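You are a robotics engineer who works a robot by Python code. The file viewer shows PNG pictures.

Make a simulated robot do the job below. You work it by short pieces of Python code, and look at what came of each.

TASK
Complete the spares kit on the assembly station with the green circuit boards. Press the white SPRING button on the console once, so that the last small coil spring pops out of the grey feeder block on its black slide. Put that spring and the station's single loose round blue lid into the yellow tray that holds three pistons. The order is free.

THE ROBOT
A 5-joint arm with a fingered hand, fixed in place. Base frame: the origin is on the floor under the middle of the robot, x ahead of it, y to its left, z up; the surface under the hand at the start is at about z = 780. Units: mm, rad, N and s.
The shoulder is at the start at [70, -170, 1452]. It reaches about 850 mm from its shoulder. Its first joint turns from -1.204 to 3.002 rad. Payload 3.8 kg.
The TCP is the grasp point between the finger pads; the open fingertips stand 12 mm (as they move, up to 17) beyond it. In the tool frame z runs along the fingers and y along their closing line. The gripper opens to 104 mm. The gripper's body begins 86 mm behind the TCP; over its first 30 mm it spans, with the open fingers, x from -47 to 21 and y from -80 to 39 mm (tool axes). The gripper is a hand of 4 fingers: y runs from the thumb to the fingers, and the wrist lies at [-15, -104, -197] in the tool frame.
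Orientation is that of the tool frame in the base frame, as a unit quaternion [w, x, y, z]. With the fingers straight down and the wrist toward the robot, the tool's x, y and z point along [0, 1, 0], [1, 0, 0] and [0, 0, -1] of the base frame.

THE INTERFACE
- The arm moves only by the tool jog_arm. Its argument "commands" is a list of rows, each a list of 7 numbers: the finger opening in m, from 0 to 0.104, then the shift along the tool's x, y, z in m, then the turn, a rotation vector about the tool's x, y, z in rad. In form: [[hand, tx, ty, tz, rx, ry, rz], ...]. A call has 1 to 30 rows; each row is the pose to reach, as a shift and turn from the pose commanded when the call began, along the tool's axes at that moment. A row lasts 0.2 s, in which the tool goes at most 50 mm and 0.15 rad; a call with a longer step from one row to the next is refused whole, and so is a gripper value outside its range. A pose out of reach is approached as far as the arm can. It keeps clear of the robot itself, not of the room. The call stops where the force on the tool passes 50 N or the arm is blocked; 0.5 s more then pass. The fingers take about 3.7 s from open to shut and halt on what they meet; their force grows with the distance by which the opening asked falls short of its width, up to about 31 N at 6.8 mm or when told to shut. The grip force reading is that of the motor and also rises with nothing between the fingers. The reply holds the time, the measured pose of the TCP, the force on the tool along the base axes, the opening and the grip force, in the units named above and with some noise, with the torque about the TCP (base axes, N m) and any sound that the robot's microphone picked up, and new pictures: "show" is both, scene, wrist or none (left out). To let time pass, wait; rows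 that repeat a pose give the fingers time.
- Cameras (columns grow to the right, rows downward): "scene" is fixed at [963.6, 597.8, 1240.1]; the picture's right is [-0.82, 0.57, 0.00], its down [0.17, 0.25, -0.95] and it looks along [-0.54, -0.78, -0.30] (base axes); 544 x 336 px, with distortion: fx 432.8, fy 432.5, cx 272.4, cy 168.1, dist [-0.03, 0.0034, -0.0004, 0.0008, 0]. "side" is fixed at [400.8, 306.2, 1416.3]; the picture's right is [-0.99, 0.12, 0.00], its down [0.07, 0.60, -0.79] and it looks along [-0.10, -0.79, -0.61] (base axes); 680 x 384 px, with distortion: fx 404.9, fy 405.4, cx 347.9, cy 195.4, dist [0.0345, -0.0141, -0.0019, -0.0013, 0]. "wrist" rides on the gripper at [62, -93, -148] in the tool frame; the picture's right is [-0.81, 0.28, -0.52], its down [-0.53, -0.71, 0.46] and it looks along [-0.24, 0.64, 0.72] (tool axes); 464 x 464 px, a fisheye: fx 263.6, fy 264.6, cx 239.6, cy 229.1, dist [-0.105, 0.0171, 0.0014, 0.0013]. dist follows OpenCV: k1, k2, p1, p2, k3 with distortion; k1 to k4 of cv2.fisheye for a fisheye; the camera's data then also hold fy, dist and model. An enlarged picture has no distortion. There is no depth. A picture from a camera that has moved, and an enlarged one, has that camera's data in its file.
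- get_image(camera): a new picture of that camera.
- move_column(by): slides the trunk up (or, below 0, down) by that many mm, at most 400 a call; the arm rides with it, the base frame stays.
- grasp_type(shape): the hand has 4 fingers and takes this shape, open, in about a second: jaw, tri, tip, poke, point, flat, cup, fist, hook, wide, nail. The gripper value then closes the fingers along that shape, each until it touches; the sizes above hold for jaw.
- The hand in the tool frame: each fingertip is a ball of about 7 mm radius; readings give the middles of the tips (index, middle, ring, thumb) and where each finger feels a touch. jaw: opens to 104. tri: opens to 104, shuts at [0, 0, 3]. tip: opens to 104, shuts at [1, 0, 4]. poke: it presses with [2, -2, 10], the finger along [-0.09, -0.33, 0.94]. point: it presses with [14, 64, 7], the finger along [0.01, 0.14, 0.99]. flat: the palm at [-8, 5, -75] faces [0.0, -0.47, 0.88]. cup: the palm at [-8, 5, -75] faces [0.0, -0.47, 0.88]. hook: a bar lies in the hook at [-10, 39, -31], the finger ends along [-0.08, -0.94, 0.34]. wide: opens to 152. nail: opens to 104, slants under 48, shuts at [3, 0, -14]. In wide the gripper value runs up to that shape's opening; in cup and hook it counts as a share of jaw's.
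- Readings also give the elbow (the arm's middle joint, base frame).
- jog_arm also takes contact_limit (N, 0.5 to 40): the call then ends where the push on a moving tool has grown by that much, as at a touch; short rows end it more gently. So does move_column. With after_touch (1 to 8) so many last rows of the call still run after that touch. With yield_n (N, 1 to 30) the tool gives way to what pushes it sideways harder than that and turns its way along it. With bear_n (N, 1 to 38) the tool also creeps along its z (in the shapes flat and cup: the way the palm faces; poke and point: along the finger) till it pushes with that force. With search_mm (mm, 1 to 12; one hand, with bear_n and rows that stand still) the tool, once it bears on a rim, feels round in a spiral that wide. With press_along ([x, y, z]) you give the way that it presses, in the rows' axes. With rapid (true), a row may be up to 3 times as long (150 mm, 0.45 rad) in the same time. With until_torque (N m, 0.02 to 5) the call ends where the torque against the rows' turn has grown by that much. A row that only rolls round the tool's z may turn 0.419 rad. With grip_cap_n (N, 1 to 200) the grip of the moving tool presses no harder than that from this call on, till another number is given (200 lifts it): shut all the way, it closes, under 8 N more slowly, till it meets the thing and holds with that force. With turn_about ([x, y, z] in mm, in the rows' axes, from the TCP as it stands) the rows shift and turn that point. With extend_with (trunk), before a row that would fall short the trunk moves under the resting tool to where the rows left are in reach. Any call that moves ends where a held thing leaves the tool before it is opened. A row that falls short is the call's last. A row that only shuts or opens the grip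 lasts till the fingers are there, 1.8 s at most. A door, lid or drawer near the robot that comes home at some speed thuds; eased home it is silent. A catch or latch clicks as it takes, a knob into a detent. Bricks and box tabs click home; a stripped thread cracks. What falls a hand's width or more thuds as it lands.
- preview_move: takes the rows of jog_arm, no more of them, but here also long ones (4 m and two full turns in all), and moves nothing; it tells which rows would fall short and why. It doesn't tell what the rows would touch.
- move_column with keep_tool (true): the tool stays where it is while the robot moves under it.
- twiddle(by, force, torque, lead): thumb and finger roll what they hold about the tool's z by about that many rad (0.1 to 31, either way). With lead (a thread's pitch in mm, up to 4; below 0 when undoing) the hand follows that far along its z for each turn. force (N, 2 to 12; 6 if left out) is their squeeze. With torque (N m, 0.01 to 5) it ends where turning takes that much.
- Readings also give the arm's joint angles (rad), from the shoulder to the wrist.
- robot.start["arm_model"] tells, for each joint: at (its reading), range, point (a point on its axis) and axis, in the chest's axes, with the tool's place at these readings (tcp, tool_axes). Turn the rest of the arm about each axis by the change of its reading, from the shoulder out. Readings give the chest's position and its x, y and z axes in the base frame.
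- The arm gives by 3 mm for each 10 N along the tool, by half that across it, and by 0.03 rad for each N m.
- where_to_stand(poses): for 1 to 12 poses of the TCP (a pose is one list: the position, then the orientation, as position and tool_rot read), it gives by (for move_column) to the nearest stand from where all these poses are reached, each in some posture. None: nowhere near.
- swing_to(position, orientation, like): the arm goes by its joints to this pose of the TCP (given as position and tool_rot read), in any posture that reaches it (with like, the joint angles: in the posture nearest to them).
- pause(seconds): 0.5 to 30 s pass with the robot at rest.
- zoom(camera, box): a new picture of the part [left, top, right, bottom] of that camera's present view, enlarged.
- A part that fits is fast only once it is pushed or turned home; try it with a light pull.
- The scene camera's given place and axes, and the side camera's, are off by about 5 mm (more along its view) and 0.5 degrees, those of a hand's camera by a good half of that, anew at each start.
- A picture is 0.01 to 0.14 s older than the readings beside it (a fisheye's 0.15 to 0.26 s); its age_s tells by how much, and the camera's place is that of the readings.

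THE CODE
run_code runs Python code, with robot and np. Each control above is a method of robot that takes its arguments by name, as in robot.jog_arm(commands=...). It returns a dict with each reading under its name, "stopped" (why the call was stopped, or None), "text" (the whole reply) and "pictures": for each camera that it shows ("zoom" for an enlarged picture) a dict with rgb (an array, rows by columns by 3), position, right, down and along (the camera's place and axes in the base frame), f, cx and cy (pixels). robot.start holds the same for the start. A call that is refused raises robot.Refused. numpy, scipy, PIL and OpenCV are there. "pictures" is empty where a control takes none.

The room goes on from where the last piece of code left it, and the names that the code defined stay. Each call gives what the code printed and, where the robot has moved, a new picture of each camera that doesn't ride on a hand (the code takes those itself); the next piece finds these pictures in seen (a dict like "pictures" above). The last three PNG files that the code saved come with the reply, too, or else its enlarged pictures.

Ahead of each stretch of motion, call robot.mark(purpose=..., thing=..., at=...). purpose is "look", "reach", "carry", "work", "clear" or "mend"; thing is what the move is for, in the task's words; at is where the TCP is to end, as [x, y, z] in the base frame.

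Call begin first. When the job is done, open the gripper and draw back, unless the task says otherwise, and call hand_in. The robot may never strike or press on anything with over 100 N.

Request:
begin()

```text
The code runs in /workdir/runs/start0.
time: 0.0
position: [348.1, -485.5, 990.4]
tool_rot: [-0.001, 0.707, 0.707, 0.0]
force: [-0.4, 0.1, -0.2]
ft_torque: [-0.02, -0.01, -0.01]
width: 103.8
grasp_force: 0.2
shape: jaw
fingertips: [[6.3, 57.5, 1.9], [-10.7, 58.6, 4.0], [-28.5, 59.2, -0.3], [-0.5, -59.4, 1.9]]
joint angles: [-0.925, 1.511, 0.0, 1.7, 0.0, -0.129, 1.511]
elbow: [72.4, -508.9, 1416.2]
trunk travel left (down, up): [-905.0, 35.0]
chest position: [0.5, -1.7, 1451.9]
chest axes: [[1.0, 0.0002, 0.0], [-0.0002, 1.0, 0.0003], [0.0, -0.0003, 1.0]]
at 0 s; pictures: scene, side
```

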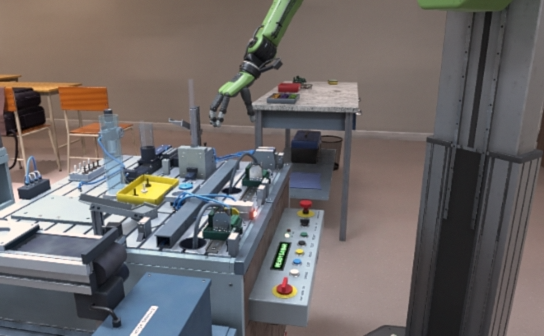

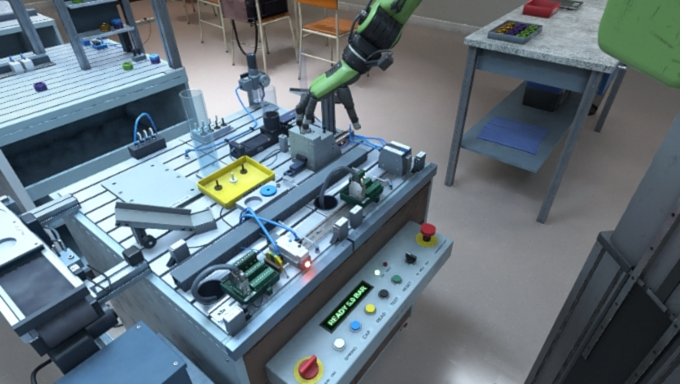

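```python
import json
from PIL import Image
print({k:(v if k not in('pictures',) else list(v.keys())) for k,v in robot.start.items()})
def save(p,n): Image.fromarray(np.asarray(p['rgb']).astype('uint8')).save(n)
z1=robot.zoom(camera='side',box=[180,100,360,220]); save(z1['pictures']['zoom'],'z1.png')
z2=robot.zoom(camera='side',box=[280,230,450,384]); save(z2['pictures']['zoom'],'z2.png')
z3=robot.zoom(camera='scene',box=[100,130,260,230]); save(z3['pictures']['zoom'],'z3.png')
for z in (z1,z2,z3):
    p=z['pictures']['zoom']; print({k:(v if k!='rgb' else v.shape) for k,v in p.items()}); print(z['text'])
```

```text
{'stopped': None, 'text': 'time: 0.0\nposition: [348.1, -485.5, 990.4]\ntool_rot: [-0.001, 0.707, 0.707, 0.0]\nforce: [-0.4, 0.1, -0.2]\nft_torque: [-0.02, -0.01, -0.01]\nwidth: 103.8\ngrasp_force: 0.2\nshape: jaw\nfingertips: [[6.3, 57.5, 1.9], [-10.7, 58.6, 4.0], [-28.5, 59.2, -0.3], [-0.5, -59.4, 1.9]]\njoint angles: [-0.925, 1.511, 0.0, 1.7, 0.0, -0.129, 1.511]\nelbow: [72.4, -508.9, 1416.2]\ntrunk travel left (down, up): [-905.0, 35.0]\nchest position: [0.5, -1.7, 1451.9]\nchest axes: [[1.0, 0.0002, 0.0], [-0.0002, 1.0, 0.0003], [0.0, -0.0003, 1.0]]', 'time': 0.0, 'position': [348.1, -485.5, 990.4], 'tool_rot': [-0.001, 0.707, 0.707, 0.0], 'force': [-0.4, 0.1, -0.2], 'ft_torque': [-0.02, -0.01, -0.01], 'width': 103.8, 'grasp_force': 0.2, 'shape': 'jaw', 'fingertips': [[6.3, 57.5, 1.9], [-10.7, 58.6, 4.0], [-28.5, 59.2, -0.3], [-0.5, -59.4, 1.9]], 'joint angles': [-0.925, 1.511, 0.0, 1.7, 0.0, -0.129, 1.511], 'elbow': [72.4, -508.9, 1416.2], 'trunk travel left (down, up)': [-905.0, 35.0], 'chest position': [0.5, -1.7, 1451.9], 'chest axes': [[1.0, 0.0002, 0.0], [-0.0002, 1.0, 0.0003], [0.0, -0.0003, 1.0]], 'pictures': ['scene', 'wrist', 'side'], 'arm_model':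 {'at': [-0.92502, 1.51163, 0.0, 1.69978, 0.0, -0.12898, 1.51146], 'range': [[-1.15192, 2.96706], [-0.40143, 2.56563], [0.0, 0.0], [0.03491, 2.51327], [0.0, 0.0], [-2.00713, 2.00713], [-3.00197, 3.00197]], 'point': [[70.0, -100.0, 0.1], [70.0, -169.1, 0.1], [65.2, -270.8, -3.5], [71.8, -508.1, -35.5], [127.4, -525.8, -111.1], [243.6, -501.1, -262.8], [276.7, -501.1, -306.8]], 'axis': [[0.0, -1.0, 0.0003], [-0.6018, 0.0002, 0.7986], [0.0, 0.0, 0.0], [0.7972, -0.0589, 0.6008], [0.0, 0.0, 0.0], [0.7972, -0.0589, 0.6008], [0.6018, -0.0002, -0.7986]], 'slides': [False, False, False, False, False, False, False], 'tcp': [348.0, -486.2, -460.1], 'tool_axes': [[-0.0002, 1.0, -0.0004], [1.0, 0.0002, 0.0], [0.0, -0.0004, -1.0]]}}
{'position': array([ 400.8,  306.2, 1416.3]), 'right': array([-0.9927,  0.121 ,  0.    ]), 'down': array([ 0.0735,  0.6034, -0.794 ]), 'along': array([-0.096 , -0.7882, -0.6079]), 'f': 1303.6, 'cx': 588.9, 'cy': 305.7, 'age_s': 0.025, 'rgb': (385, 680, 3)}
3.22 times; it has an f, cx and cy of its own
{'position': array([ 400.8,  306.2, 1416.3]), 'right': array([-0.9927,  0.121 ,  0.    ]), 'down': array([ 0.0735,  0.6034, -0.794 ]), 'along': array([-0.096 , -0.7882, -0.6079]), 'f': 1018.3, 'cx': 297.0, 'cy': -87.0, 'age_s': 0.025, 'rgb': (385, 680, 3)}
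2.51 times; it has an f, cx and cy of its own
{'position': array([ 963.6,  597.8, 1240.1]), 'right': array([-0.8227,  0.5684,  0.    ]), 'down': array([ 0.1719,  0.2489, -0.9532]), 'along': array([-0.5418, -0.7842, -0.3025]), 'f': 1431.4, 'cx': 579.3, 'cy': 126.5, 'age_s': 0.048, 'rgb': (333, 544, 3)}
3.31 times; it has an f, cx and cy of its own
at 0 s; pictures: z1.png, z2.png, z3.png
```

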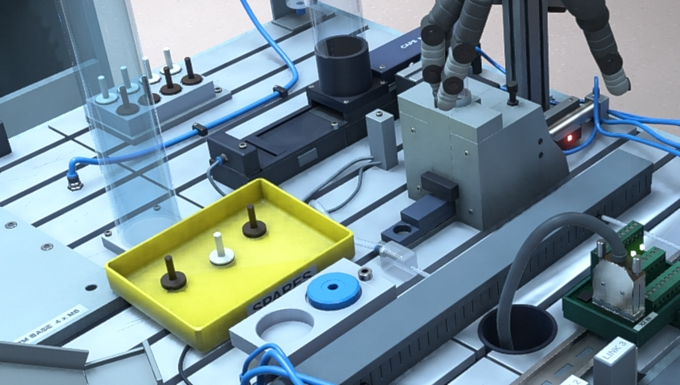

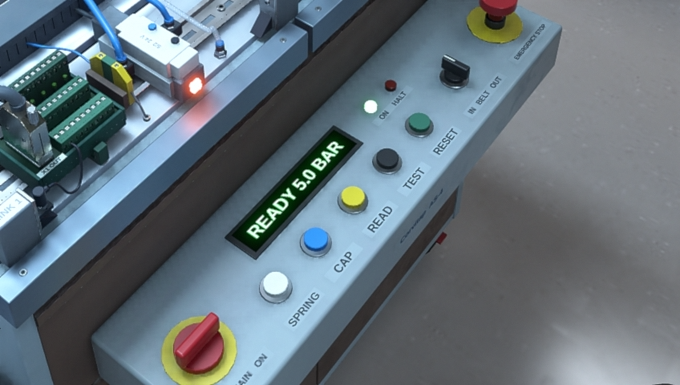

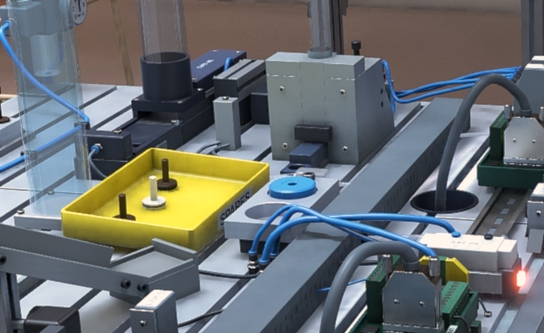

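```python
Z={}
def zm(cam,box,n):
    z=robot.zoom(camera=cam,box=box); p=z['pictures']['zoom']; Z[n]=p; save(p,n+'.png'); print(n,z['text'],p['rgb'].shape); return p
zm('side',[245,145,335,205],'a1')
zm('scene',[160,150,230,200],'a2')
w=robot.get_image(camera='wrist'); p=w['pictures']['wrist']; Z['w0']=p
Image.fromarray(p['rgb']).resize((928,928),Image.LANCZOS).save('w0.png')
print({k:(v if k!='rgb' else v.shape) for k,v in p.items()})
```

```text
a1 6.42 times; it has an f, cx and cy of its own (385, 680, 3)
a2 6.63 times; it has an f, cx and cy of its own (333, 544, 3)
{'position': array([ 254.4, -424.1, 1140.2]), 'right': array([ 0.2758, -0.8106,  0.5166]), 'down': array([-0.7139, -0.5327, -0.4546]), 'along': array([ 0.6436, -0.2434, -0.7257]), 'f': 263.6, 'cx': 239.6, 'cy': 229.1, 'fy': 264.6, 'dist': array([-0.105 ,  0.0171,  0.0014,  0.0013]), 'model': 'fisheye', 'age_s': 0.254, 'rgb': (464, 464, 3)}
at 0 s; pictures: a1.png, a2.png, w0.png
```

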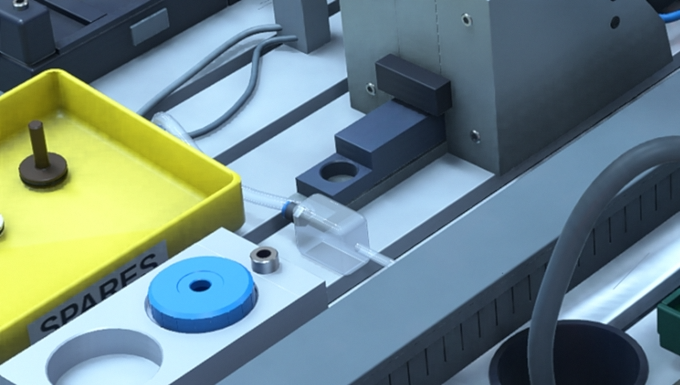

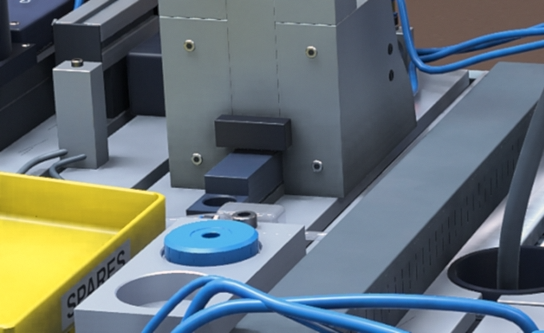

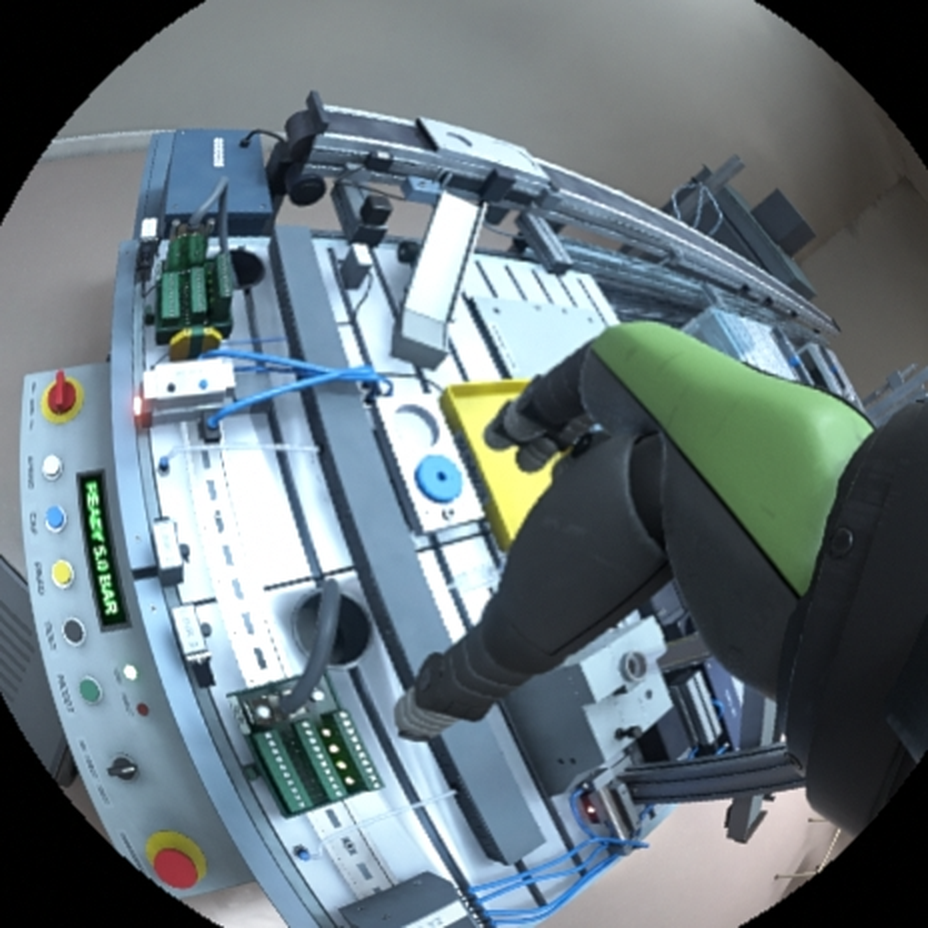

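```python
import cv2
from scipy.spatial.transform import Rotation as Rot
def ray(p,u,v):
    f=p['f']; fy=p.get('fy',f)
    K=np.array([[f,0,p['cx']],[0,fy,p['cy']],[0,0,1.]])
    pt=np.array([[[u,v]]],float)
    if 'dist' in p and p['dist'] is not None:
        if p.get('model')=='fisheye': x,y=cv2.fisheye.undistortPoints(pt,K,np.array(p['dist'],float))[0,0]
        else: x,y=cv2.undistortPoints(pt,K,np.array(p['dist'],float))[0,0]
    else: x,y=(u-p['cx'])/f,(v-p['cy'])/fy
    d=x*np.array(p['right'])+y*np.array(p['down'])+np.array(p['along'])
    return np.array(p['position'],float),d/np.linalg.norm(d)
def proj(p,X):
    X=np.atleast_2d(np.array(X,float))-np.array(p['position'])
    c=X@np.array([p['right'],p['down'],p['along']]).T
    f=p['f']; fy=p.get('fy',f)
    K=np.array([[f,0,p['cx']],[0,fy,p['cy']],[0,0,1.]])
    if 'dist' in p and p['dist'] is not None:
        if p.get('model')=='fisheye': o=cv2.fisheye.projectPoints(c.reshape(-1,1,3),np.zeros(3),np.zeros(3),K,np.array(p['dist'],float))[0][:,0]
        else: o=cv2.projectPoints(c,np.zeros(3),np.zeros(3),K,np.array(p['dist'],float))[0][:,0]
    else: o=np.c_[f*c[:,0]/c[:,2]+p['cx'],fy*c[:,1]/c[:,2]+p['cy']]
    return o.squeeze()
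def tri(*obs):
    A=np.zeros((3,3));b=np.zeros(3);rs=[ray(*o) for o in obs]
    for o,d in rs:
        M=np.eye(3)-np.outer(d,d);A+=M;b+=M@o
    X=np.linalg.solve(A,b)
    return X.round(1),[round(float(np.linalg.norm(np.cross(X-o,d))),1) for o,d in rs]
def onz(p,u,v,z):
    o,d=ray(p,u,v); return o+d*(z-o[2])/d[2]
zm('side',[310,275,420,365],'b1')
zm('scene',[255,215,335,305],'b2')
zm('wrist',[0,200,110,370],'b3')
print({k:(v if k!='rgb' else v.shape) for k,v in Z['b3'].items()})
```

```text
b1 4.31 times; it has an f, cx and cy of its own (385, 680, 3)
b2 3.68 times; it has an f, cx and cy of its own (333, 544, 3)
b3 0.75 times; it has an f, cx and cy of its own (464, 464, 3)
{'position': array([ 254.4, -424.1, 1140.2]), 'right': array([ 0.2758, -0.8106,  0.5166]), 'down': array([-0.7139, -0.5327, -0.4546]), 'along': array([ 0.6436, -0.2434, -0.7257]), 'f': 198.9, 'cx': 426.4, 'cy': 37.1, 'age_s': 0.254, 'rgb': (464, 464, 3)}
at 0 s; pictures: b1.png, b2.png, b3.png
```

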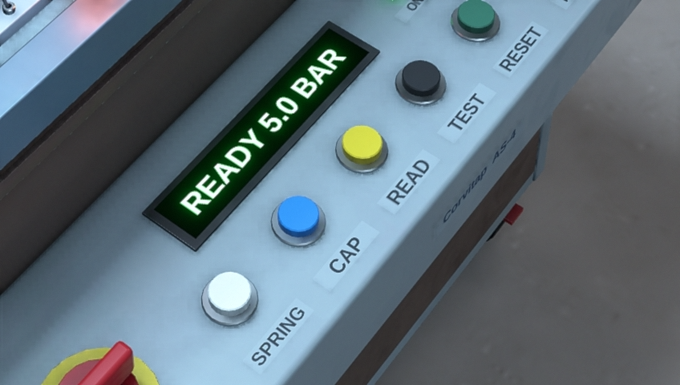

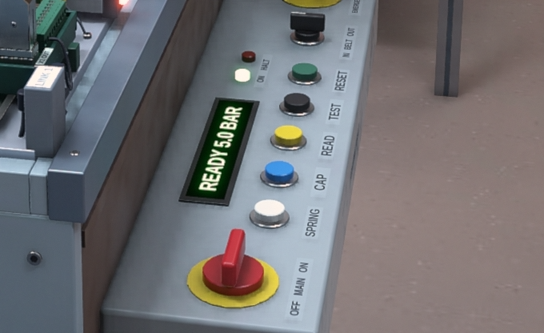

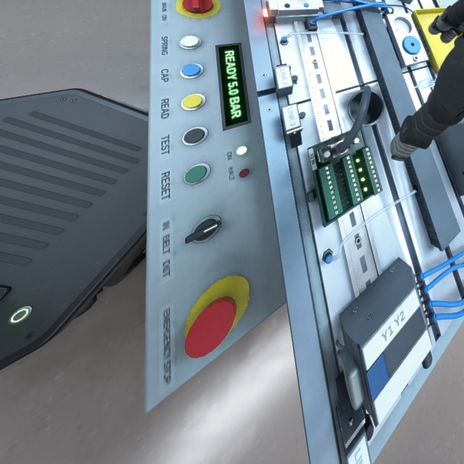

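```python
W=Z['w0']
def w2(u,v): return (W,(u+.5)/2-.5,(v+.5)/2-.5)
pts={
'white':[(Z['b1'],229.5,290),(Z['b2'],268.5,207),(Z['b3'],188,42)],
'blue':[(Z['b1'],298,213),(Z['b2'],279.5,168),(Z['b3'],189.5,70)],
'yellow':[(Z['b1'],362,141.5),(Z['b2'],288.5,132),(Z['b3'],191,101)],
'black':[(Z['b1'],421,76),(Z['b2'],296.5,99),(Z['b3'],193,135.5)],
'green':[(Z['b1'],476,15),(Z['b2'],304.5,68.5),(Z['b3'],195.5,174.5)],
'lid':[(Z['a1'],201,285),(Z['a2'],210.5,235.5),w2(441,477)],
'screw':[(Z['a1'],264.5,254),(Z['a2'],243,214)],
'pocket':[(Z['a1'],339,171.5),(Z['a2'],219,201)],
'piston1':[(Z['z1'] if 'z1' in Z else z1['pictures']['zoom'],168,257),(z3['pictures']['zoom'],122,195)],
'piston2':[(z1['pictures']['zoom'],217,234),(z3['pictures']['zoom'],153,177)],
'piston3':[(z1['pictures']['zoom'],250,206),(z3['pictures']['zoom'],165,160)],
'trayA':[(z1['pictures']['zoom'],107,265),(z3['pictures']['zoom'],62,210)],
'trayB':[(z1['pictures']['zoom'],260,179),(z3['pictures']['zoom'],153,148)],
'trayC':[(z1['pictures']['zoom'],354,234),(z3['pictures']['zoom'],270,164)],
'trayD':[(z1['pictures']['zoom'],197,331),(z3['pictures']['zoom'],194,231)],
}
for k,o in pts.items():
    print(k,tri(*o), tri(*o[:2]), tri(o[0],o[2]) if len(o)>2 else '')
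```

```text
white (array([ 361. , -173.2,  657.3]), [4.5, 4.6, 3.7]) (array([ 358.3, -182.2,  648.2]), [1.9, 1.9]) (array([ 359.1, -173.4,  664.5]), [1.1, 1.1])
blue (array([ 322.4, -211.4,  657.6]), [4.9, 4.6, 3.2]) (array([ 318.8, -221.2,  648.2]), [2.3, 2.3]) (array([ 321.1, -211.7,  665.4]), [0.6, 0.6])
yellow (array([ 283.7, -250.2,  657.8]), [5.1, 4.8, 3.1]) (array([ 279. , -261.2,  647.7]), [2.3, 2.3]) (array([ 282.7, -250. ,  666.1]), [0.2, 0.2])
black (array([ 244.8, -289.3,  657.3]), [4.9, 4.6, 3.0]) (array([ 239.6, -300.9,  647.3]), [2.1, 2.1]) (array([ 244.3, -288.7,  665.6]), [0.0, 0.0])
green (array([ 205.1, -329.4,  656.1]), [4.4, 4.1, 2.7]) (array([ 200.1, -340.1,  647.3]), [2.0, 2.0]) (array([ 205.1, -328.3,  663.9]), [0.0, 0.0])
lid (array([ 500.8, -509.8,  818.4]), [4.8, 3.7, 2.3]) (array([ 498.5, -522.5,  812.1]), [1.9, 1.9]) (array([ 496.9, -506.1,  825.4]), [0.7, 0.7])
screw (array([ 474.5, -541.2,  811.6]), [1.7, 1.7]) (array([ 474.5, -541.2,  811.6]), [1.7, 1.7]) 
pocket (array([ 446.5, -634.3,  785.8]), [1.9, 1.9]) (array([ 446.5, -634.3,  785.8]), [1.9, 1.9]) 
piston1 (array([ 630.9, -578. ,  812.7]), [1.8, 1.8]) (array([ 630.9, -578. ,  812.7]), [1.8, 1.8]) 
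piston2 (array([ 594.9, -604. ,  814.3]), [1.9, 1.9]) (array([ 594.9, -604. ,  814.3]), [1.9, 1.9]) 
piston3 (array([ 571.2, -641.1,  815.4]), [2.2, 2.2]) (array([ 571.2, -641.1,  815.4]), [2.2, 2.2]) 
trayA (array([ 680.5, -581.4,  807.8]), [0.8, 0.8]) (array([ 680.5, -581.4,  807.8]), [0.8, 0.8]) 
trayB (array([ 566.8, -687. ,  813.4]), [2.0, 2.0]) (array([ 566.8, -687. ,  813.4]), [2.0, 2.0]) 
trayC (array([ 485. , -604.2,  804.9]), [2.1, 2.1]) (array([ 485. , -604.2,  804.9]), [2.1, 2.1]) 
trayD (array([ 600.1, -492.2,  801.2]), [2.6, 2.6]) (array([ 600.1, -492.2,  801.2]), [2.6, 2.6])
at 0 s; pictures: none, as the robot has not moved
```

```python
from scipy.optimize import least_squares
AM=robot.start['arm_model']
def q2R(q): return Rot.from_quat([q[1],q[2],q[3],q[0]]).as_matrix()
def R2q(R):
    x,y,z,w=Rot.from_matrix(R).as_quat(); return [float(w),float(x),float(y),float(z)]
def fk(q,cz=1451.9,full=False):
    R=np.eye(3);t=np.zeros(3);P=[]
    for i in range(7):
        p=np.array(AM['point'][i]);a=np.array(AM['axis'][i])
        P.append(R@p+t+[0.5,-1.7,cz])
        if not a.any(): continue
        Ri=Rot.from_rotvec(a/np.linalg.norm(a)*(q[i]-AM['at'][i])).as_matrix()
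        t=t+R@(p-Ri@p);R=R@Ri
    X=R@np.array(AM['tcp'])+t+[0.5,-1.7,cz];Rt=R@np.array(AM['tool_axes']).T
    return (X,Rt,P) if full else (X,Rt)
print(fk(robot.start['joint angles'],full=True))
zm('side',[280,60,380,150],'c1')
zm('scene',[195,70,275,135],'c2')
zm('wrist',[150,150,330,400],'c3')
```

```text
(array([ 348.34684032, -487.7749939 ,  991.68834146]), array([[-1.84391629e-04,  1.00000000e+00,  3.19188607e-05],
       [ 1.00000007e+00,  1.84396036e-04, -1.38252049e-04],
       [-1.38257935e-04,  3.19733654e-05, -1.00000007e+00]]), [array([  70.5, -101.7, 1452. ]), array([  70.50000041, -170.8       , 1452.        ]), array([  65.64890619, -272.49619986, 1448.36134372]), array([  72.13016131, -509.78734069, 1416.27150398]), array([ 127.726106  , -527.46603954, 1340.66353786]), array([ 243.94030514, -502.72502815, 1188.98109894]), array([ 277.04171387, -502.71400678, 1144.98216011])])
c1 4.31 times; it has an f, cx and cy of its own (385, 680, 3)
c2 5.10 times; it has an f, cx and cy of its own (333, 544, 3)
c3 1.47 times; it has an f, cx and cy of its own (464, 464, 3)
at 0 s; pictures: c1.png, c2.png, c3.png
```

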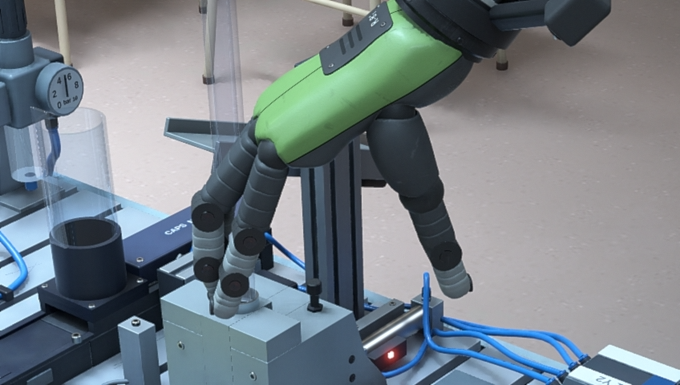

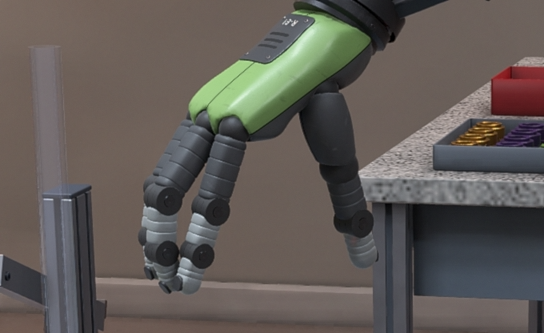

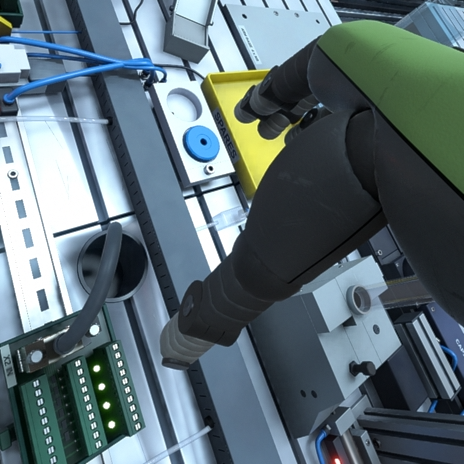

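```python
Z['z1']=z1['pictures']['zoom'];Z['z2']=z2['pictures']['zoom'];Z['z3']=z3['pictures']['zoom']
zm('wrist',[180,185,270,275],'d1')
zm('wrist',[265,300,345,400],'d2')
zm('wrist',[10,185,90,265],'d3')
X0=np.array(robot.start['position']);R0=q2R(robot.start['tool_rot'])
tips=X0+np.array(robot.start['fingertips'])@R0.T
for n in('c1','c2','c3'): print(n,proj(Z[n],tips).round(1))
```

```text
d1 4.99 times; it has an f, cx and cy of its own (464, 464, 3)
d2 2.87 times; it has an f, cx and cy of its own (464, 464, 3)
d3 2.34 times; it has an f, cx and cy of its own (464, 464, 3)
c1 [[218.4 313.7]
 [215.5 301.5]
 [212.7 277.8]
 [446.7 293.6]]
c2 [[187.  277.6]
 [171.1 276.4]
 [155.3 263.8]
 [359.3 252. ]]
c3 [[244.9 111. ]
 [266.7 127.3]
 [295.  139.4]
 [181.6 332.2]]
at 0 s; pictures: d1.png, d2.png, d3.png
```

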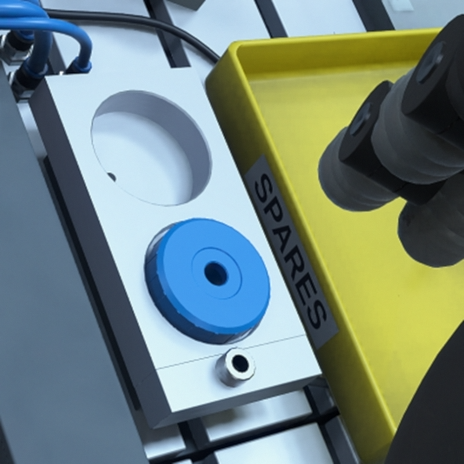

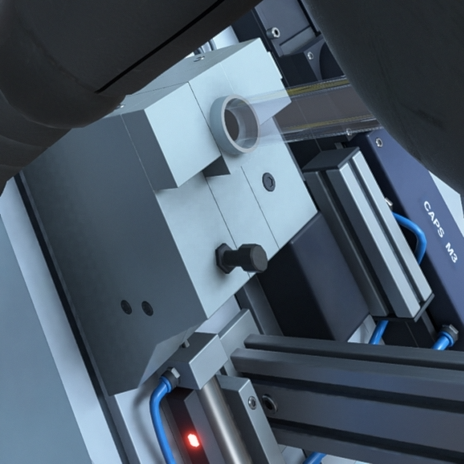

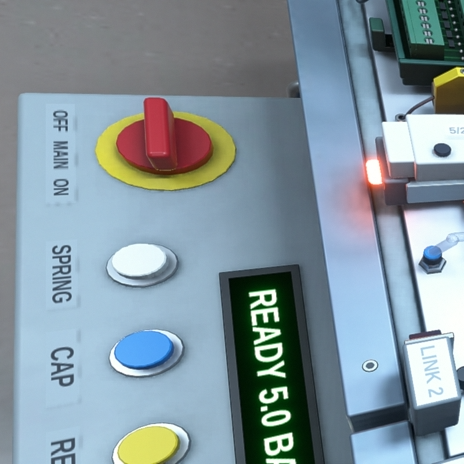

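```python
zm('side',[275,115,375,175],'e1')
zm('scene',[165,135,245,190],'e2')
zm('scene',[150,60,270,200],'e3')
```

```text
e1 6.43 times; it has an f, cx and cy of its own (385, 680, 3)
e2 6.04 times; it has an f, cx and cy of its own (333, 544, 3)
e3 2.37 times; it has an f, cx and cy of its own (333, 544, 3)
at 0 s; pictures: e1.png, e2.png, e3.png
```

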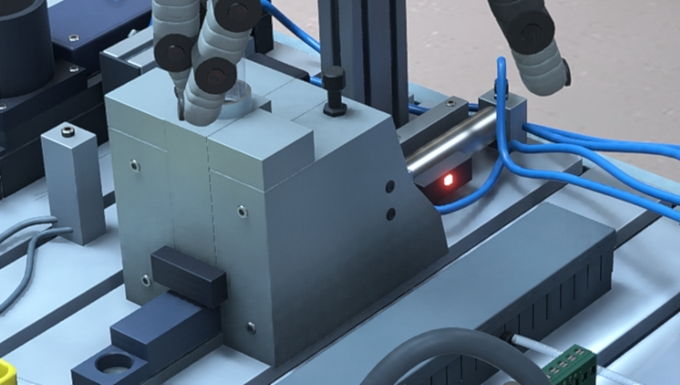

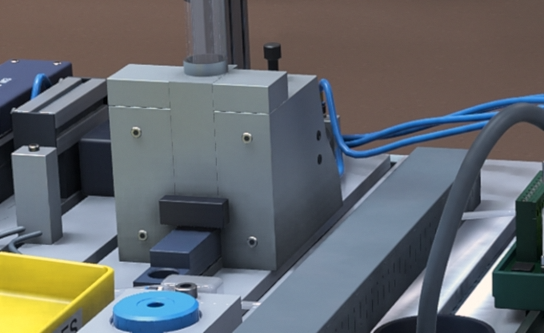

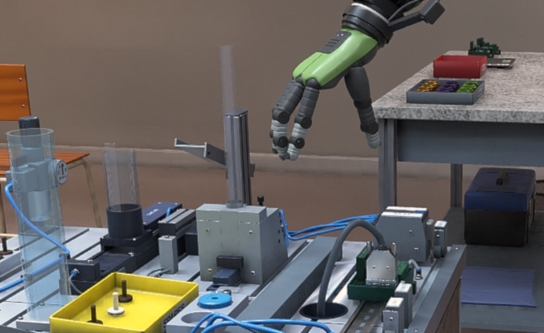

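```python
def camof(p):
    pos=np.array(p['position'])
    if np.linalg.norm(pos-[400.8,306.2,1416.3])<1: return 0
    if np.linalg.norm(pos-[963.6,597.8,1240.1])<1: return 1
    return 2
CAL=np.zeros((3,6))
def cor(p,C=None):
    C=CAL if C is None else C
    c=C[camof(p)];B=np.array([p['right'],p['down'],p['along']],float).T
    q=dict(p);q['position']=np.array(p['position'])+B@c[:3];B2=B@Rot.from_rotvec(c[3:]).as_matrix()
    q['right'],q['down'],q['along']=B2.T;return q
OBS={
'white':[('b1',229.5,290),('b2',268.5,207),('d3',137.5,260)],
'blue':[('b1',298,213),('b2',279.5,168),('d3',141.5,350)],
'yellow':[('b1',362,141.5),('b2',288.5,132),('d3',146,445.5)],
'black':[('b1',421,76),('b2',296.5,99),('b3',193,135.5)],
'green':[('b1',476,15),('b2',304.5,68.5),('b3',195.5,174.5)],
'lid':[('a1',201,285),('a2',210.5,235.5),('d1',215.5,273)],
'screw':[('a1',264.5,254),('a2',243,214),('d1',240,363.5)],
'hole1':[('e1',389.5,187),('e2',319,135.5),('d2',147.5,308)],
'hole2':[('e1',390.5,214.5),('e2',319.5,159.5),('d2',126,307)],
'knob':[('e1',333,71),('e2',272,45),('d2',259,258)],
'fcorner':[('e1',313,132),('e2',287,72),('d2',177,187)],
'fcorner2':[('e1',262,161),('e2',268.5,86),('d2',144,110)],
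'fs1':[('e1',242,211.5),('e2',247,137.5)],
'fs2':[('e1',135,165.5),('e2',136,132.5)],
'fs3':[('e1',251.5,328),('e2',252,241.5)],
'fs4':[('e1',146,281),('e2',142.5,235)],
'fbot':[('e1',275,367),('e2',276,270)],
'pocket':[('a1',339,171.5),('a2',219,201)],
'disp1':[('b1',196,251),('b2',229,206),('d3',219,272)],
'disp2':[('b1',142,213),('b2',178,201),('d3',299,265)],
}
KNOWN={'thumb':(tips[3],[('c1',454,284),('c2',363,253)],2.0),'index':(tips[0],[('c1',226,304),('c2',189,281)],2.0)}
def ba(verbose=True,extra=None):
    global CAL,PTS
    names=list(OBS)
    P0=np.array([tri(*[(cor(Z[n]),u,v) for n,u,v in OBS[k]])[0] for k in names])
    rays={}
    def camray(n,u,v):
        if (n,u,v) not in rays:
            p=Z[n];o,d=ray(p,u,v);B=np.array([p['right'],p['down'],p['along']],float).T
            rays[(n,u,v)]=(camof(p),o,B,np.linalg.solve(B,d))
        return rays[(n,u,v)]
    def res(x):
        C=x[:18].reshape(3,6);P=dict(zip(names,x[18:].reshape(-1,3)));r=[]
        Rs=[Rot.from_rotvec(c[3:]).as_matrix() for c in C]
        for i in range(3):
            s=1 if i<2 else .55
            r+=list(C[i,:3]/(np.array([4,4,7])*s))+list(C[i,3:]/(0.007*s))
        def e(n,u,v,X,sig):
            ci,o,B,dc=camray(n,u,v);o=o+B@C[ci,:3];d=B@Rs[ci]@dc;d/=np.linalg.norm(d)
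            return list(np.cross(X-o,d)/(sig if ci<2 else max(sig,0.7)))
        for k in names:
            for n,u,v in OBS[k]: r+=e(n,u,v,P[k],.5)
        for k,(X,ob,s) in KNOWN.items():
            for n,u,v in ob: r+=e(n,u,v,X,s)
        zb=[P[k][2] for k in('white','blue','yellow','black','green')]
        r+=list((np.array(zb)-np.mean(zb))/.4)
        r+=[(P['fs1'][2]-P['fs2'][2])/.4,(P['fs3'][2]-P['fs4'][2])/.4]
        r+=list((P['fs1']-P['fs3'])[:2]/.5)+list((P['fs2']-P['fs4'])[:2]/.5)
        return np.array(r)
    s=least_squares(res,np.r_[CAL.ravel(),P0.ravel()],x_scale=np.r_[np.tile([1,1,1,.001,.001,.001],3),np.ones(P0.size)],loss='soft_l1',f_scale=2)
    CAL=s.x[:18].reshape(3,6);PTS=dict(zip(names,s.x[18:].reshape(-1,3)))
    if verbose:
        print('cost',s.cost);print(CAL[:,:3].round(1),np.degrees(CAL[:,3:]).round(2))
        for k in names: print(k,PTS[k].round(1),tri(*[(cor(Z[n]),u,v) for n,u,v in OBS[k]])[1])
ba()
def T(*o): return tri(*[(cor(Z[n]),u,v) for n,u,v in o])
def OZ(n,u,v,z): return onz(cor(Z[n]),u,v,z).round(1)
```

```text
cost 8.8304016566719
[[-0.9  0.3 -2.7]
 [-0.2  1.2  1.3]
 [-0.4  0.2  5.4]] [[-0.3  -0.18  0.05]
 [ 0.14 -0.04 -0.09]
 [-0.03  0.06 -0.07]]
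white [ 364.3 -172.8  655.8] [0.1, 0.3, 0.2]
blue [ 325.1 -211.7  655.7] [0.4, 0.2, 0.3]
yellow [ 286.4 -250.4  655.9] [0.2, 0.2, 0.1]
black [ 247.5 -289.4  655.8] [0.1, 0.4, 0.3]
green [ 208.2 -328.8  655.5] [0.6, 0.5, 0.3]
lid [ 503.2 -509.8  817. ] [0.2, 0.1, 0.2]
screw [ 479.4 -528.3  816.6] [0.2, 0.4, 0.2]
hole1 [ 327.7 -682.6  831.7] [0.1, 0.3, 0.2]
hole2 [ 327.6 -682.9  817.4] [0.2, 0.1, 0.1]
knob [ 349.9 -690.9  885.5] [0.3, 0.1, 0.2]
fcorner [ 361.5 -649.1  880.5] [0.2, 0.2, 0.0]
fcorner2 [ 383.6 -626.8  881. ] [0.3, 0.2, 0.2]
fs1 [ 393.1 -636.3  851.9] [0.1, 0.1]
fs2 [ 437.3 -679.9  851.8] [0.1, 0.1]
fs3 [ 392.9 -636.4  793.5] [0.1, 0.1]
fs4 [ 437.4 -679.9  793.5] [0.1, 0.1]
fbot [ 383.8 -627.9  777.9] [0.1, 0.1]
pocket [ 452.  -619.9  791.2] [0.2, 0.2]
disp1 [ 378.5 -200.8  648.2] [0.4, 0.6, 0.7]
disp2 [ 403.9 -226.8  647.7] [0.1, 0.1, 0.3]
at 0 s; pictures: none, as the robot has not moved
```

```python
JI=[0,1,3,5,6]
LO=np.array([AM['range'][i][0] for i in JI]);HI=np.array([AM['range'][i][1] for i in JI])
def full(x):
    q=np.zeros(7);q[JI]=x;return q
def ik_axis(X,cz,zdir=(0,0,-1),q0=None,tp=(0,0,0),ta=(0,0,1)):
    q0=np.array(AM['at'])[JI] if q0 is None else np.array(q0)[JI]
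    zdir=np.array(zdir,float);zdir/=np.linalg.norm(zdir);ta=np.array(ta,float);ta/=np.linalg.norm(ta)
    def r(x):
        P,R=fk(full(x),cz);return np.r_[P+R@np.array(tp)-X,300*(R@ta-zdir)]
    s=least_squares(r,np.clip(q0,LO+1e-3,HI-1e-3),bounds=(LO,HI))
    return full(s.x),np.linalg.norm(s.fun)
def yaw(R): return np.degrees(np.arctan2(R[1,1],R[0,1]))
U=np.array([1,1,0])/2**.5;V=np.array([1,-1,0])/2**.5
def uv(X): X=np.array(X);return np.array([X@U,X@V,X[2]]).round(1)
for k,o in {'p1':[('z1',168,257),('z3',122,195)],'p2':[('z1',217,234),('z3',153,177)],'p3':[('z1',250,206),('z3',165,160)],
 'tA':[('z1',107,265),('z3',62,210)],'tB':[('z1',260,179),('z3',153,148)],'tC':[('a1',240,179),('a2',165,196)],'tD':[('z1',197,331),('z3',194,231),('d1',232,43)],
 'tube_base':[('e2',205,57),('d2',239,123)],'edge_screw':[('z2',23,272),('b2',75,153)],'edge_screw2':[('z2',283,39),('d3',370,366)],
 'post':[('e1',68,129),('e2',34,146)],'main':[('z2',197,333),('b2',234,245),('d3',156,126)]}.items():
    X,e=T(*o);print(k,X,e,uv(X))
for k in PTS: print(k,uv(PTS[k]))
for name,X in {'button':[364,-173,666],'spring':[460,-612,805],'lid':[503,-510,815],'tray':[570,-560,800]}.items():
    for cz in (1450,1400,1350,1300,1250,1200,1150,1100):
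        q,e=ik_axis(np.array(X),cz);P,R,J=fk(q,cz,True)
        print(name,cz,round(e,1),'yaw',round(yaw(R)),q[JI].round(2),'elbow',J[3].round())
```

```text
p1 [ 634.3 -564.9  817.4] [0.2, 0.2] [ 49.1 848.  817.4]
p2 [ 598.6 -590.5  819. ] [0.2, 0.2] [  5.7 840.8 819. ]
p3 [ 575.2 -627.1  820.1] [0.3, 0.3] [-36.7 850.2 820.1]
tA [ 683.4 -568.   812.7] [0.7, 0.7] [ 81.6 884.9 812.7]
tB [ 571.  -672.3  818.2] [0.1, 0.1] [-71.6 879.1 818.2]
tC [ 490.8 -590.8  809.9] [0.3, 0.3] [-70.7 764.8 809.9]
tD [ 603.8 -482.8  805.2] [0.9, 1.8, 1.3] [ 85.6 768.3 805.2]
tube_base [ 397.3 -673.6  888.3] [0.9, 0.9] [-195.4  757.2  888.3]
edge_screw [ 546.2 -125.   777.4] [0.5, 0.5] [297.8 474.6 777.4]
edge_screw2 [ 339.2 -333.7  777.5] [0.0, 0.0] [  3.9 475.8 777.5]
post [ 468.3 -751.5  832. ] [0.1, 0.1] [-200.3  862.5  832. ]
main [ 430.1 -125.1  673.9] [0.3, 0.7, 0.5] [215.7 392.6 673.9]
white [135.4 379.8 655.8]
blue [ 80.2 379.6 655.7]
yellow [ 25.4 379.6 655.9]
black [-29.6 379.6 655.8]
green [-85.3 379.7 655.5]
lid [ -4.7 716.3 817. ]
screw [-34.6 712.6 816.6]
hole1 [-251.   714.4  831.7]
hole2 [-251.2  714.6  817.4]
knob [-241.1  735.9  885.5]
fcorner [-203.3  714.6  880.5]
fcorner2 [-172.   714.5  881. ]
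fs1 [-172.   727.9  851.9]
fs2 [-171.5  790.   851.8]
fs3 [-172.1  727.8  793.5]
fs4 [-171.5  790.   793.5]
fbot [-172.6  715.4  777.9]
pocket [-118.7  757.9  791.2]
disp1 [125.6 409.6 648.2]
disp2 [125.2 446.  647.7]
button 1450 0.0 yaw -2 [0.07 0.02 0.54 0.04 0.04] elbow [ 123. -179. 1113.]
button 1400 0.0 yaw -2 [-0.14  0.03  1.05 -0.27  0.04] elbow [  53. -180. 1060.]
button 1350 0.0 yaw -2 [-0.24  0.03  1.36 -0.47  0.05] elbow [  17. -182. 1014.]
button 1300 0.0 yaw -2 [-0.31  0.04  1.61 -0.65  0.06] elbow [  -6. -184.  968.]
button 1250 0.0 yaw -2 [-0.36  0.04  1.82 -0.82  0.07] elbow [ -20. -186.  922.]
button 1200 0.0 yaw -3 [-0.37  0.05  2.01 -0.99  0.08] elbow [ -26. -188.  874.]
button 1150 132.5 yaw 53 [-0.99  1.78  2.27 -0.15  1.02] elbow [ 147. -503. 1165.]
button 1100 99.1 yaw 57 [-0.94  1.92  2.3  -0.15  1.11] elbow [ 181. -490. 1144.]
spring 1450 32.1 yaw -60 [ 0.52  0.57  0.19 -0.3   0.86] elbow [ 238. -354. 1217.]
spring 1400 1.0 yaw -65 [ 0.6   0.6   0.17 -0.42  0.88] elbow [ 253. -362. 1185.]
spring 1350 0.0 yaw -79 [ 0.38  0.64  0.74 -0.93  1.18] elbow [ 199. -375. 1109.]
spring 1300 86.6 yaw -35 [-1.15  1.93  1.46 -0.26  2.46] elbow [ 192. -489. 1322.]
spring 1250 44.1 yaw -34 [-1.15  1.97  1.4  -0.2   2.48] elbow [ 203. -484. 1277.]
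spring 1200 3.6 yaw -31 [-1.15  2.01  1.32 -0.1   2.48] elbow [ 214. -479. 1232.]
spring 1150 0.0 yaw -7 [-0.95  1.89  1.21  0.28  1.99] elbow [ 175. -493. 1188.]
spring 1100 0.0 yaw 14 [-0.89  1.9   1.04  0.68  1.71] elbow [ 175. -492. 1147.]
lid 1450 0.0 yaw -47 [ 0.49  0.46  0.36 -0.38  0.71] elbow [ 241. -321. 1196.]
lid 1400 0.0 yaw -53 [ 0.3   0.51  0.87 -0.76  0.88] elbow [ 187. -336. 1125.]
lid 1350 129.1 yaw -26 [-1.15  2.08  1.64 -0.36  2.49] elbow [ 235. -467. 1391.]
lid 1300 83.9 yaw -26 [-1.15  2.12  1.61 -0.34  2.52] elbow [ 245. -460. 1346.]
lid 1250 39.1 yaw -25 [-1.15  2.16  1.58 -0.31  2.54] elbow [ 255. -453. 1300.]
lid 1200 0.0 yaw -22 [-1.13  2.18  1.53 -0.24  2.52] elbow [ 258. -450. 1257.]
lid 1150 0.0 yaw 1 [-0.92  2.03  1.47  0.11  2.02] elbow [ 209. -475. 1219.]
lid 1100 0.0 yaw 25 [-0.84  2.03  1.3   0.56  1.69] elbow [ 203. -475. 1179.]
tray 1450 67.5 yaw -46 [ 0.63  0.48  0.19 -0.28  0.63] elbow [ 272. -328. 1224.]
tray 1400 36.6 yaw -49 [ 0.7   0.5   0.19 -0.37  0.63] elbow [ 285. -334. 1191.]
tray 1350 177.1 yaw -27 [-1.15  2.13  1.51 -0.26  2.54] elbow [ 246. -459. 1396.]
tray 1300 134.3 yaw -27 [-1.15  2.16  1.47 -0.23  2.57] elbow [ 255. -453. 1350.]
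tray 1250 92.8 yaw -26 [-1.15  2.19  1.41 -0.18  2.58] elbow [ 264. -446. 1304.]
tray 1200 53.1 yaw -25 [-1.15  2.23  1.34 -0.1   2.6 ] elbow [ 272. -440. 1257.]
tray 1150 16.6 yaw -23 [-1.15  2.26  1.23  0.03  2.6 ] elbow [ 280. -433. 1211.]
tray 1100 0.0 yaw -16 [-1.08  2.24  1.16  0.2   2.48] elbow [ 271. -436. 1174.]
at 0 s; pictures: none, as the robot has not moved
```

```python
ST=robot.start
def state(r):
    global ST
    ST=r;return r
def cur(): return np.array(ST['position']),q2R(ST['tool_rot']),np.array(ST['joint angles']),ST['chest position'][2]
def rows_from(poses,Xc,Rc):
    return [[float(g)]+list(map(float,Rc.T@(np.array(X)-Xc)/1000))+list(map(float,Rot.from_matrix(Rc.T@R).as_rotvec())) for X,R,g in poses]
def steps(poses,Xc,Rc):
    a=[(Xc,Rc,0)]+list(poses)
    return max(np.linalg.norm(np.array(a[i+1][0])-a[i][0]) for i in range(len(poses))),max(Rot.from_matrix(a[i][1].T@a[i+1][1]).magnitude() for i in range(len(poses)))
def bez(P,s):
    P=[np.array(p,float) for p in P]
    while len(P)>1: P=[(1-s)*P[i]+s*P[i+1] for i in range(len(P)-1)]
    return P[0]
def ease(t): return t*t*(3-2*t)
def lean(R): return np.degrees(np.arccos(np.clip(-R[2,2],-1,1)))
def ik_near(X,cz,qref,wl=0.0):
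    def r(x):
        P,R=fk(full(x),cz);return np.r_[(P-X),10*(x-qref[JI]),wl*(R[:,2]-[0,0,-1])]
    s=least_squares(r,np.clip(qref[JI],LO+1e-3,HI-1e-3),bounds=(LO,HI));return full(s.x)
def fromuv(u,v,z): return u*U+v*V+np.array([0,0,z])
X0,R0,q0,cz=cur()
BTN=PTS['white'].copy()
qd=full([0,0.1,0.8,-0.1,0.1])
Xa=BTN+[0,-2.5,10+22]
q1,e=ik_axis(Xa,cz,q0=qd);print(q1,e)
off=X0-fk(q0,cz)[0];print(off)
N=20;poses=[]
for i in range(1,N+1):
    s=ease(i/N);X=bez([X0,[350,-300,990],[Xa[0]-10,Xa[1]+10,930],Xa+[0,0,100],Xa],s)
    sq=1-(1-s)**1.5
    q=ik_near(X-off*(1-s),cz,q0+(q1-q0)*sq,wl=20);P,R=fk(q,cz)
    poses.append((X,R,0.104));print(X.round(),uv(X),round(lean(R)),round(yaw(R)),q[JI].round(2))
print(steps(poses,X0,R0))
print(robot.preview_move(commands=rows_from(poses,X0,R0))['text'])
for name,X in {'spring':[452,-620,810],'lid':[503,-510,815],'tray':[570,-560,800]}.items():
    for c in (1420,1400,1380,1350,1320,1300,1250):
        q,e=ik_axis(np.array(X),c,q0=full([.4,.6,.7,-.9,1.1]));P,R,J=fk(q,c,True)
        print(name,c,round(e,1),'yaw',round(yaw(R)),q[JI].round(2))
```

```text
[-0.03995555  0.02781042  0.          0.79567188  0.         -0.11044558
  0.0467216 ] 2.3999999054780153e-05
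[-0.24684032  2.2749939  -1.28834146]
[ 348. -480.  990.] [-93.3 585.7 990.4] 0 1 [-0.92  1.5   1.71 -0.13  1.49]
[ 348. -465.  990.] [-82.5 575.1 990.1] 2 3 [-0.9   1.47  1.74 -0.13  1.43]
[ 349. -442.  989.] [-65.8 558.8 989. ] 5 5 [-0.87  1.4   1.79 -0.14  1.34]
[ 349. -412.  986.] [-44.5 538.2 986.3] 9 6 [-0.82  1.28  1.84 -0.16  1.23]
[ 350. -378.  981.] [-20.2 514.8 981.2] 13 4 [-0.77  1.11  1.9  -0.21  1.11]
[ 350. -343.  973.] [  5.5 490.2 972.8] 16 0 [-0.71  0.92  1.95 -0.28  0.97]
[ 352. -307.  960.] [ 31.2 466.  960.5] 18 -5 [-0.65  0.7   1.99 -0.38  0.82]
[ 353. -275.  944.] [ 55.3 443.7 943.8] 18 -8 [-0.6   0.51  1.99 -0.45  0.67]
[ 354. -246.  923.] [ 76.7 424.4 922.9] 16 -10 [-0.56  0.35  1.96 -0.49  0.53]
[ 356. -222.  898.] [ 94.6 408.8 898.1] 15 -10 [-0.51  0.23  1.89 -0.5   0.41]
[ 358. -204.  870.] [108.7 397.1 870.3] 13 -9 [-0.47  0.15  1.79 -0.47  0.31]
[ 359. -191.  841.] [118.9 389.2 840.6] 11 -8 [-0.42  0.1   1.67 -0.43  0.24]
[ 361. -183.  810.] [125.8 384.4 810.4] 9 -6 [-0.37  0.07  1.54 -0.38  0.18]
[ 362. -178.  781.] [130.  382.  781.4] 7 -5 [-0.31  0.05  1.4  -0.33  0.13]
[ 363. -176.  755.] [132.2 381.2 754.7] 6 -4 [-0.25  0.04  1.26 -0.27  0.1 ]
[ 364. -175.  732.] [133.2 381.2 731.6] 4 -3 [-0.19  0.03  1.13 -0.22  0.08]
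[ 364. -175.  713.] [133.5 381.4 713. ] 2 -3 [-0.13  0.03  1.   -0.18  0.06]
[ 364. -175.  699.] [133.6 381.5 699.2] 1 -2 [-0.09  0.03  0.89 -0.14  0.05]
[ 364. -175.  691.] [133.6 381.6 690.8] 0 -2 [-0.05  0.03  0.82 -0.12  0.05]
[ 364. -175.  688.] [133.6 381.6 687.8] 0 -2 [-0.04  0.03  0.8  -0.11  0.05]
(np.float64(37.321741787452545), 0.08748505503235092)
every row is in reach
fingertips at the last pose, as now bent (base frame): [[423.0, -173.0, 686.0], [423.0, -190.0, 685.0], [423.0, -207.0, 689.0], [306.0, -175.0, 687.0]]
spring 1420 10.6 yaw -65 [ 0.56  0.6   0.18 -0.38  0.9 ]
spring 1400 0.0 yaw -69 [ 0.54  0.61  0.29 -0.52  0.97]
spring 1380 0.0 yaw -75 [ 0.43  0.63  0.56 -0.75  1.11]
spring 1350 0.0 yaw -82 [ 0.38  0.66  0.74 -0.97  1.23]
spring 1320 0.0 yaw -90 [ 0.38  0.68  0.85 -1.15  1.33]
spring 1300 0.0 yaw -94 [ 0.39  0.69  0.91 -1.26  1.38]
spring 1250 0.0 yaw -105 [ 0.44  0.73  0.99 -1.5   1.48]
lid 1420 0.0 yaw -51 [ 0.34  0.49  0.73 -0.64  0.82]
lid 1400 0.0 yaw -53 [ 0.3   0.51  0.87 -0.76  0.88]
lid 1380 0.0 yaw -56 [ 0.27  0.52  0.98 -0.87  0.93]
lid 1350 0.0 yaw -60 [ 0.25  0.55  1.11 -1.02  1.  ]
lid 1320 0.0 yaw -64 [ 0.25  0.57  1.22 -1.16  1.06]
lid 1300 0.0 yaw -67 [ 0.26  0.59  1.28 -1.25  1.1 ]
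lid 1250 0.0 yaw -74 [ 0.3   0.62  1.39 -1.47  1.18]
tray 1420 48.6 yaw -48 [ 0.67  0.49  0.19 -0.33  0.63]
tray 1400 36.6 yaw -49 [ 0.7   0.5   0.19 -0.37  0.63]
tray 1380 25.1 yaw -50 [ 0.73  0.51  0.19 -0.41  0.63]
tray 1350 8.9 yaw -52 [ 0.78  0.52  0.18 -0.47  0.62]
tray 1320 0.0 yaw -56 [ 0.68  0.54  0.46 -0.7   0.72]
tray 1300 0.0 yaw -59 [ 0.63  0.55  0.63 -0.85  0.79]
tray 1250 0.0 yaw -64 [ 0.59  0.59  0.87 -1.09  0.87]
at 0 s; pictures: scene, side
```

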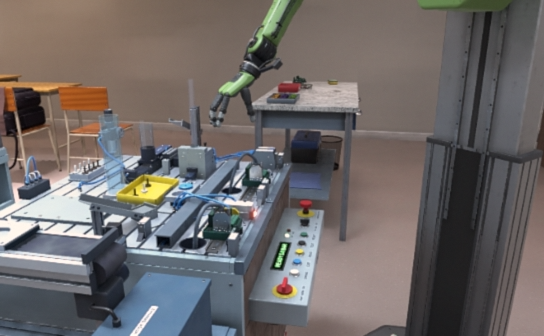

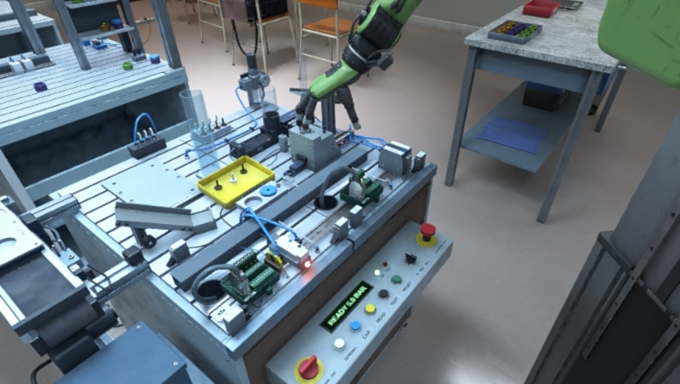

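```python
print('red lamp',uv(T(('z2',195,86),('d3',373,172))[0]))
robot.mark(purpose='reach',thing='white SPRING button',at=[float(a) for a in Xa])
r=state(robot.grasp_type(shape='poke'));print(r['text'])
r=state(robot.jog_arm(commands=rows_from(poses,X0,R0),show='wrist'));print(r['text'])
CMD=(poses[-1][0].copy(),poses[-1][1].copy())
Z['w1']=r['pictures']['wrist'];Image.fromarray(Z['w1']['rgb']).resize((928,928),Image.LANCZOS).save('w1.png')
zm('side',[290,290,400,370],'f1');zm('scene',[260,230,330,290],'f2')
```

```text
red lamp [102.  489.3 791.5]
time: 1.6
position: [347.8, -485.6, 990.3]
tool_rot: [-0.001, 0.707, 0.707, 0.0]
force: [-0.4, 0.1, 0.3]
ft_torque: [0.02, 0.01, -0.01]
width: 0.0
grasp_force: 0.0
shape: poke
fingertips: [[1.0, 5.8, 5.6], [-9.0, -2.6, -43.0], [-24.9, -6.7, -50.2], [10.2, 0.5, -37.5]]
joint angles: [-0.925, 1.511, 0.0, 1.7, 0.0, -0.129, 1.511]
elbow: [72.4, -508.0, 1414.5]
trunk travel left (down, up): [-905.0, 35.0]
chest position: [0.4, -1.8, 1451.9]
chest axes: [[1.0, 0.0, 0.0001], [0.0, 1.0, 0.0003], [-0.0001, -0.0003, 1.0]]
time: 6.0
position: [363.2, -176.3, 688.2]
tool_rot: [0.001, 0.719, 0.695, 0.0]
force: [-0.1, 0.1, -0.1]
ft_torque: [0.0, 0.0, 0.02]
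width: 0.0
grasp_force: 0.0
shape: poke
fingertips: [[3.4, 1.1, 3.3], [-8.4, -4.0, -47.0], [-24.8, -6.4, -54.9], [6.4, -3.5, -41.2]]
joint angles: [-0.042, 0.031, 0.0, 0.799, 0.0, -0.11, 0.047]
elbow: [84.0, -180.5, 1111.0]
joints allow a turn about the tool's z of: [0.0, 0.0]
trunk travel left (down, up): [-905.0, 35.0]
chest position: [0.4, -1.5, 1452.0]
chest axes: [[1.0, 0.0, 0.0], [0.0, 1.0, 0.0002], [0.0, -0.0002, 1.0]]
f1 4.84 times; it has an f, cx and cy of its own (385, 680, 3)
f2 5.52 times; it has an f, cx and cy of its own (333, 544, 3)
at 6 s; pictures: scene, side, w1.png, f1.png, f2.png
```

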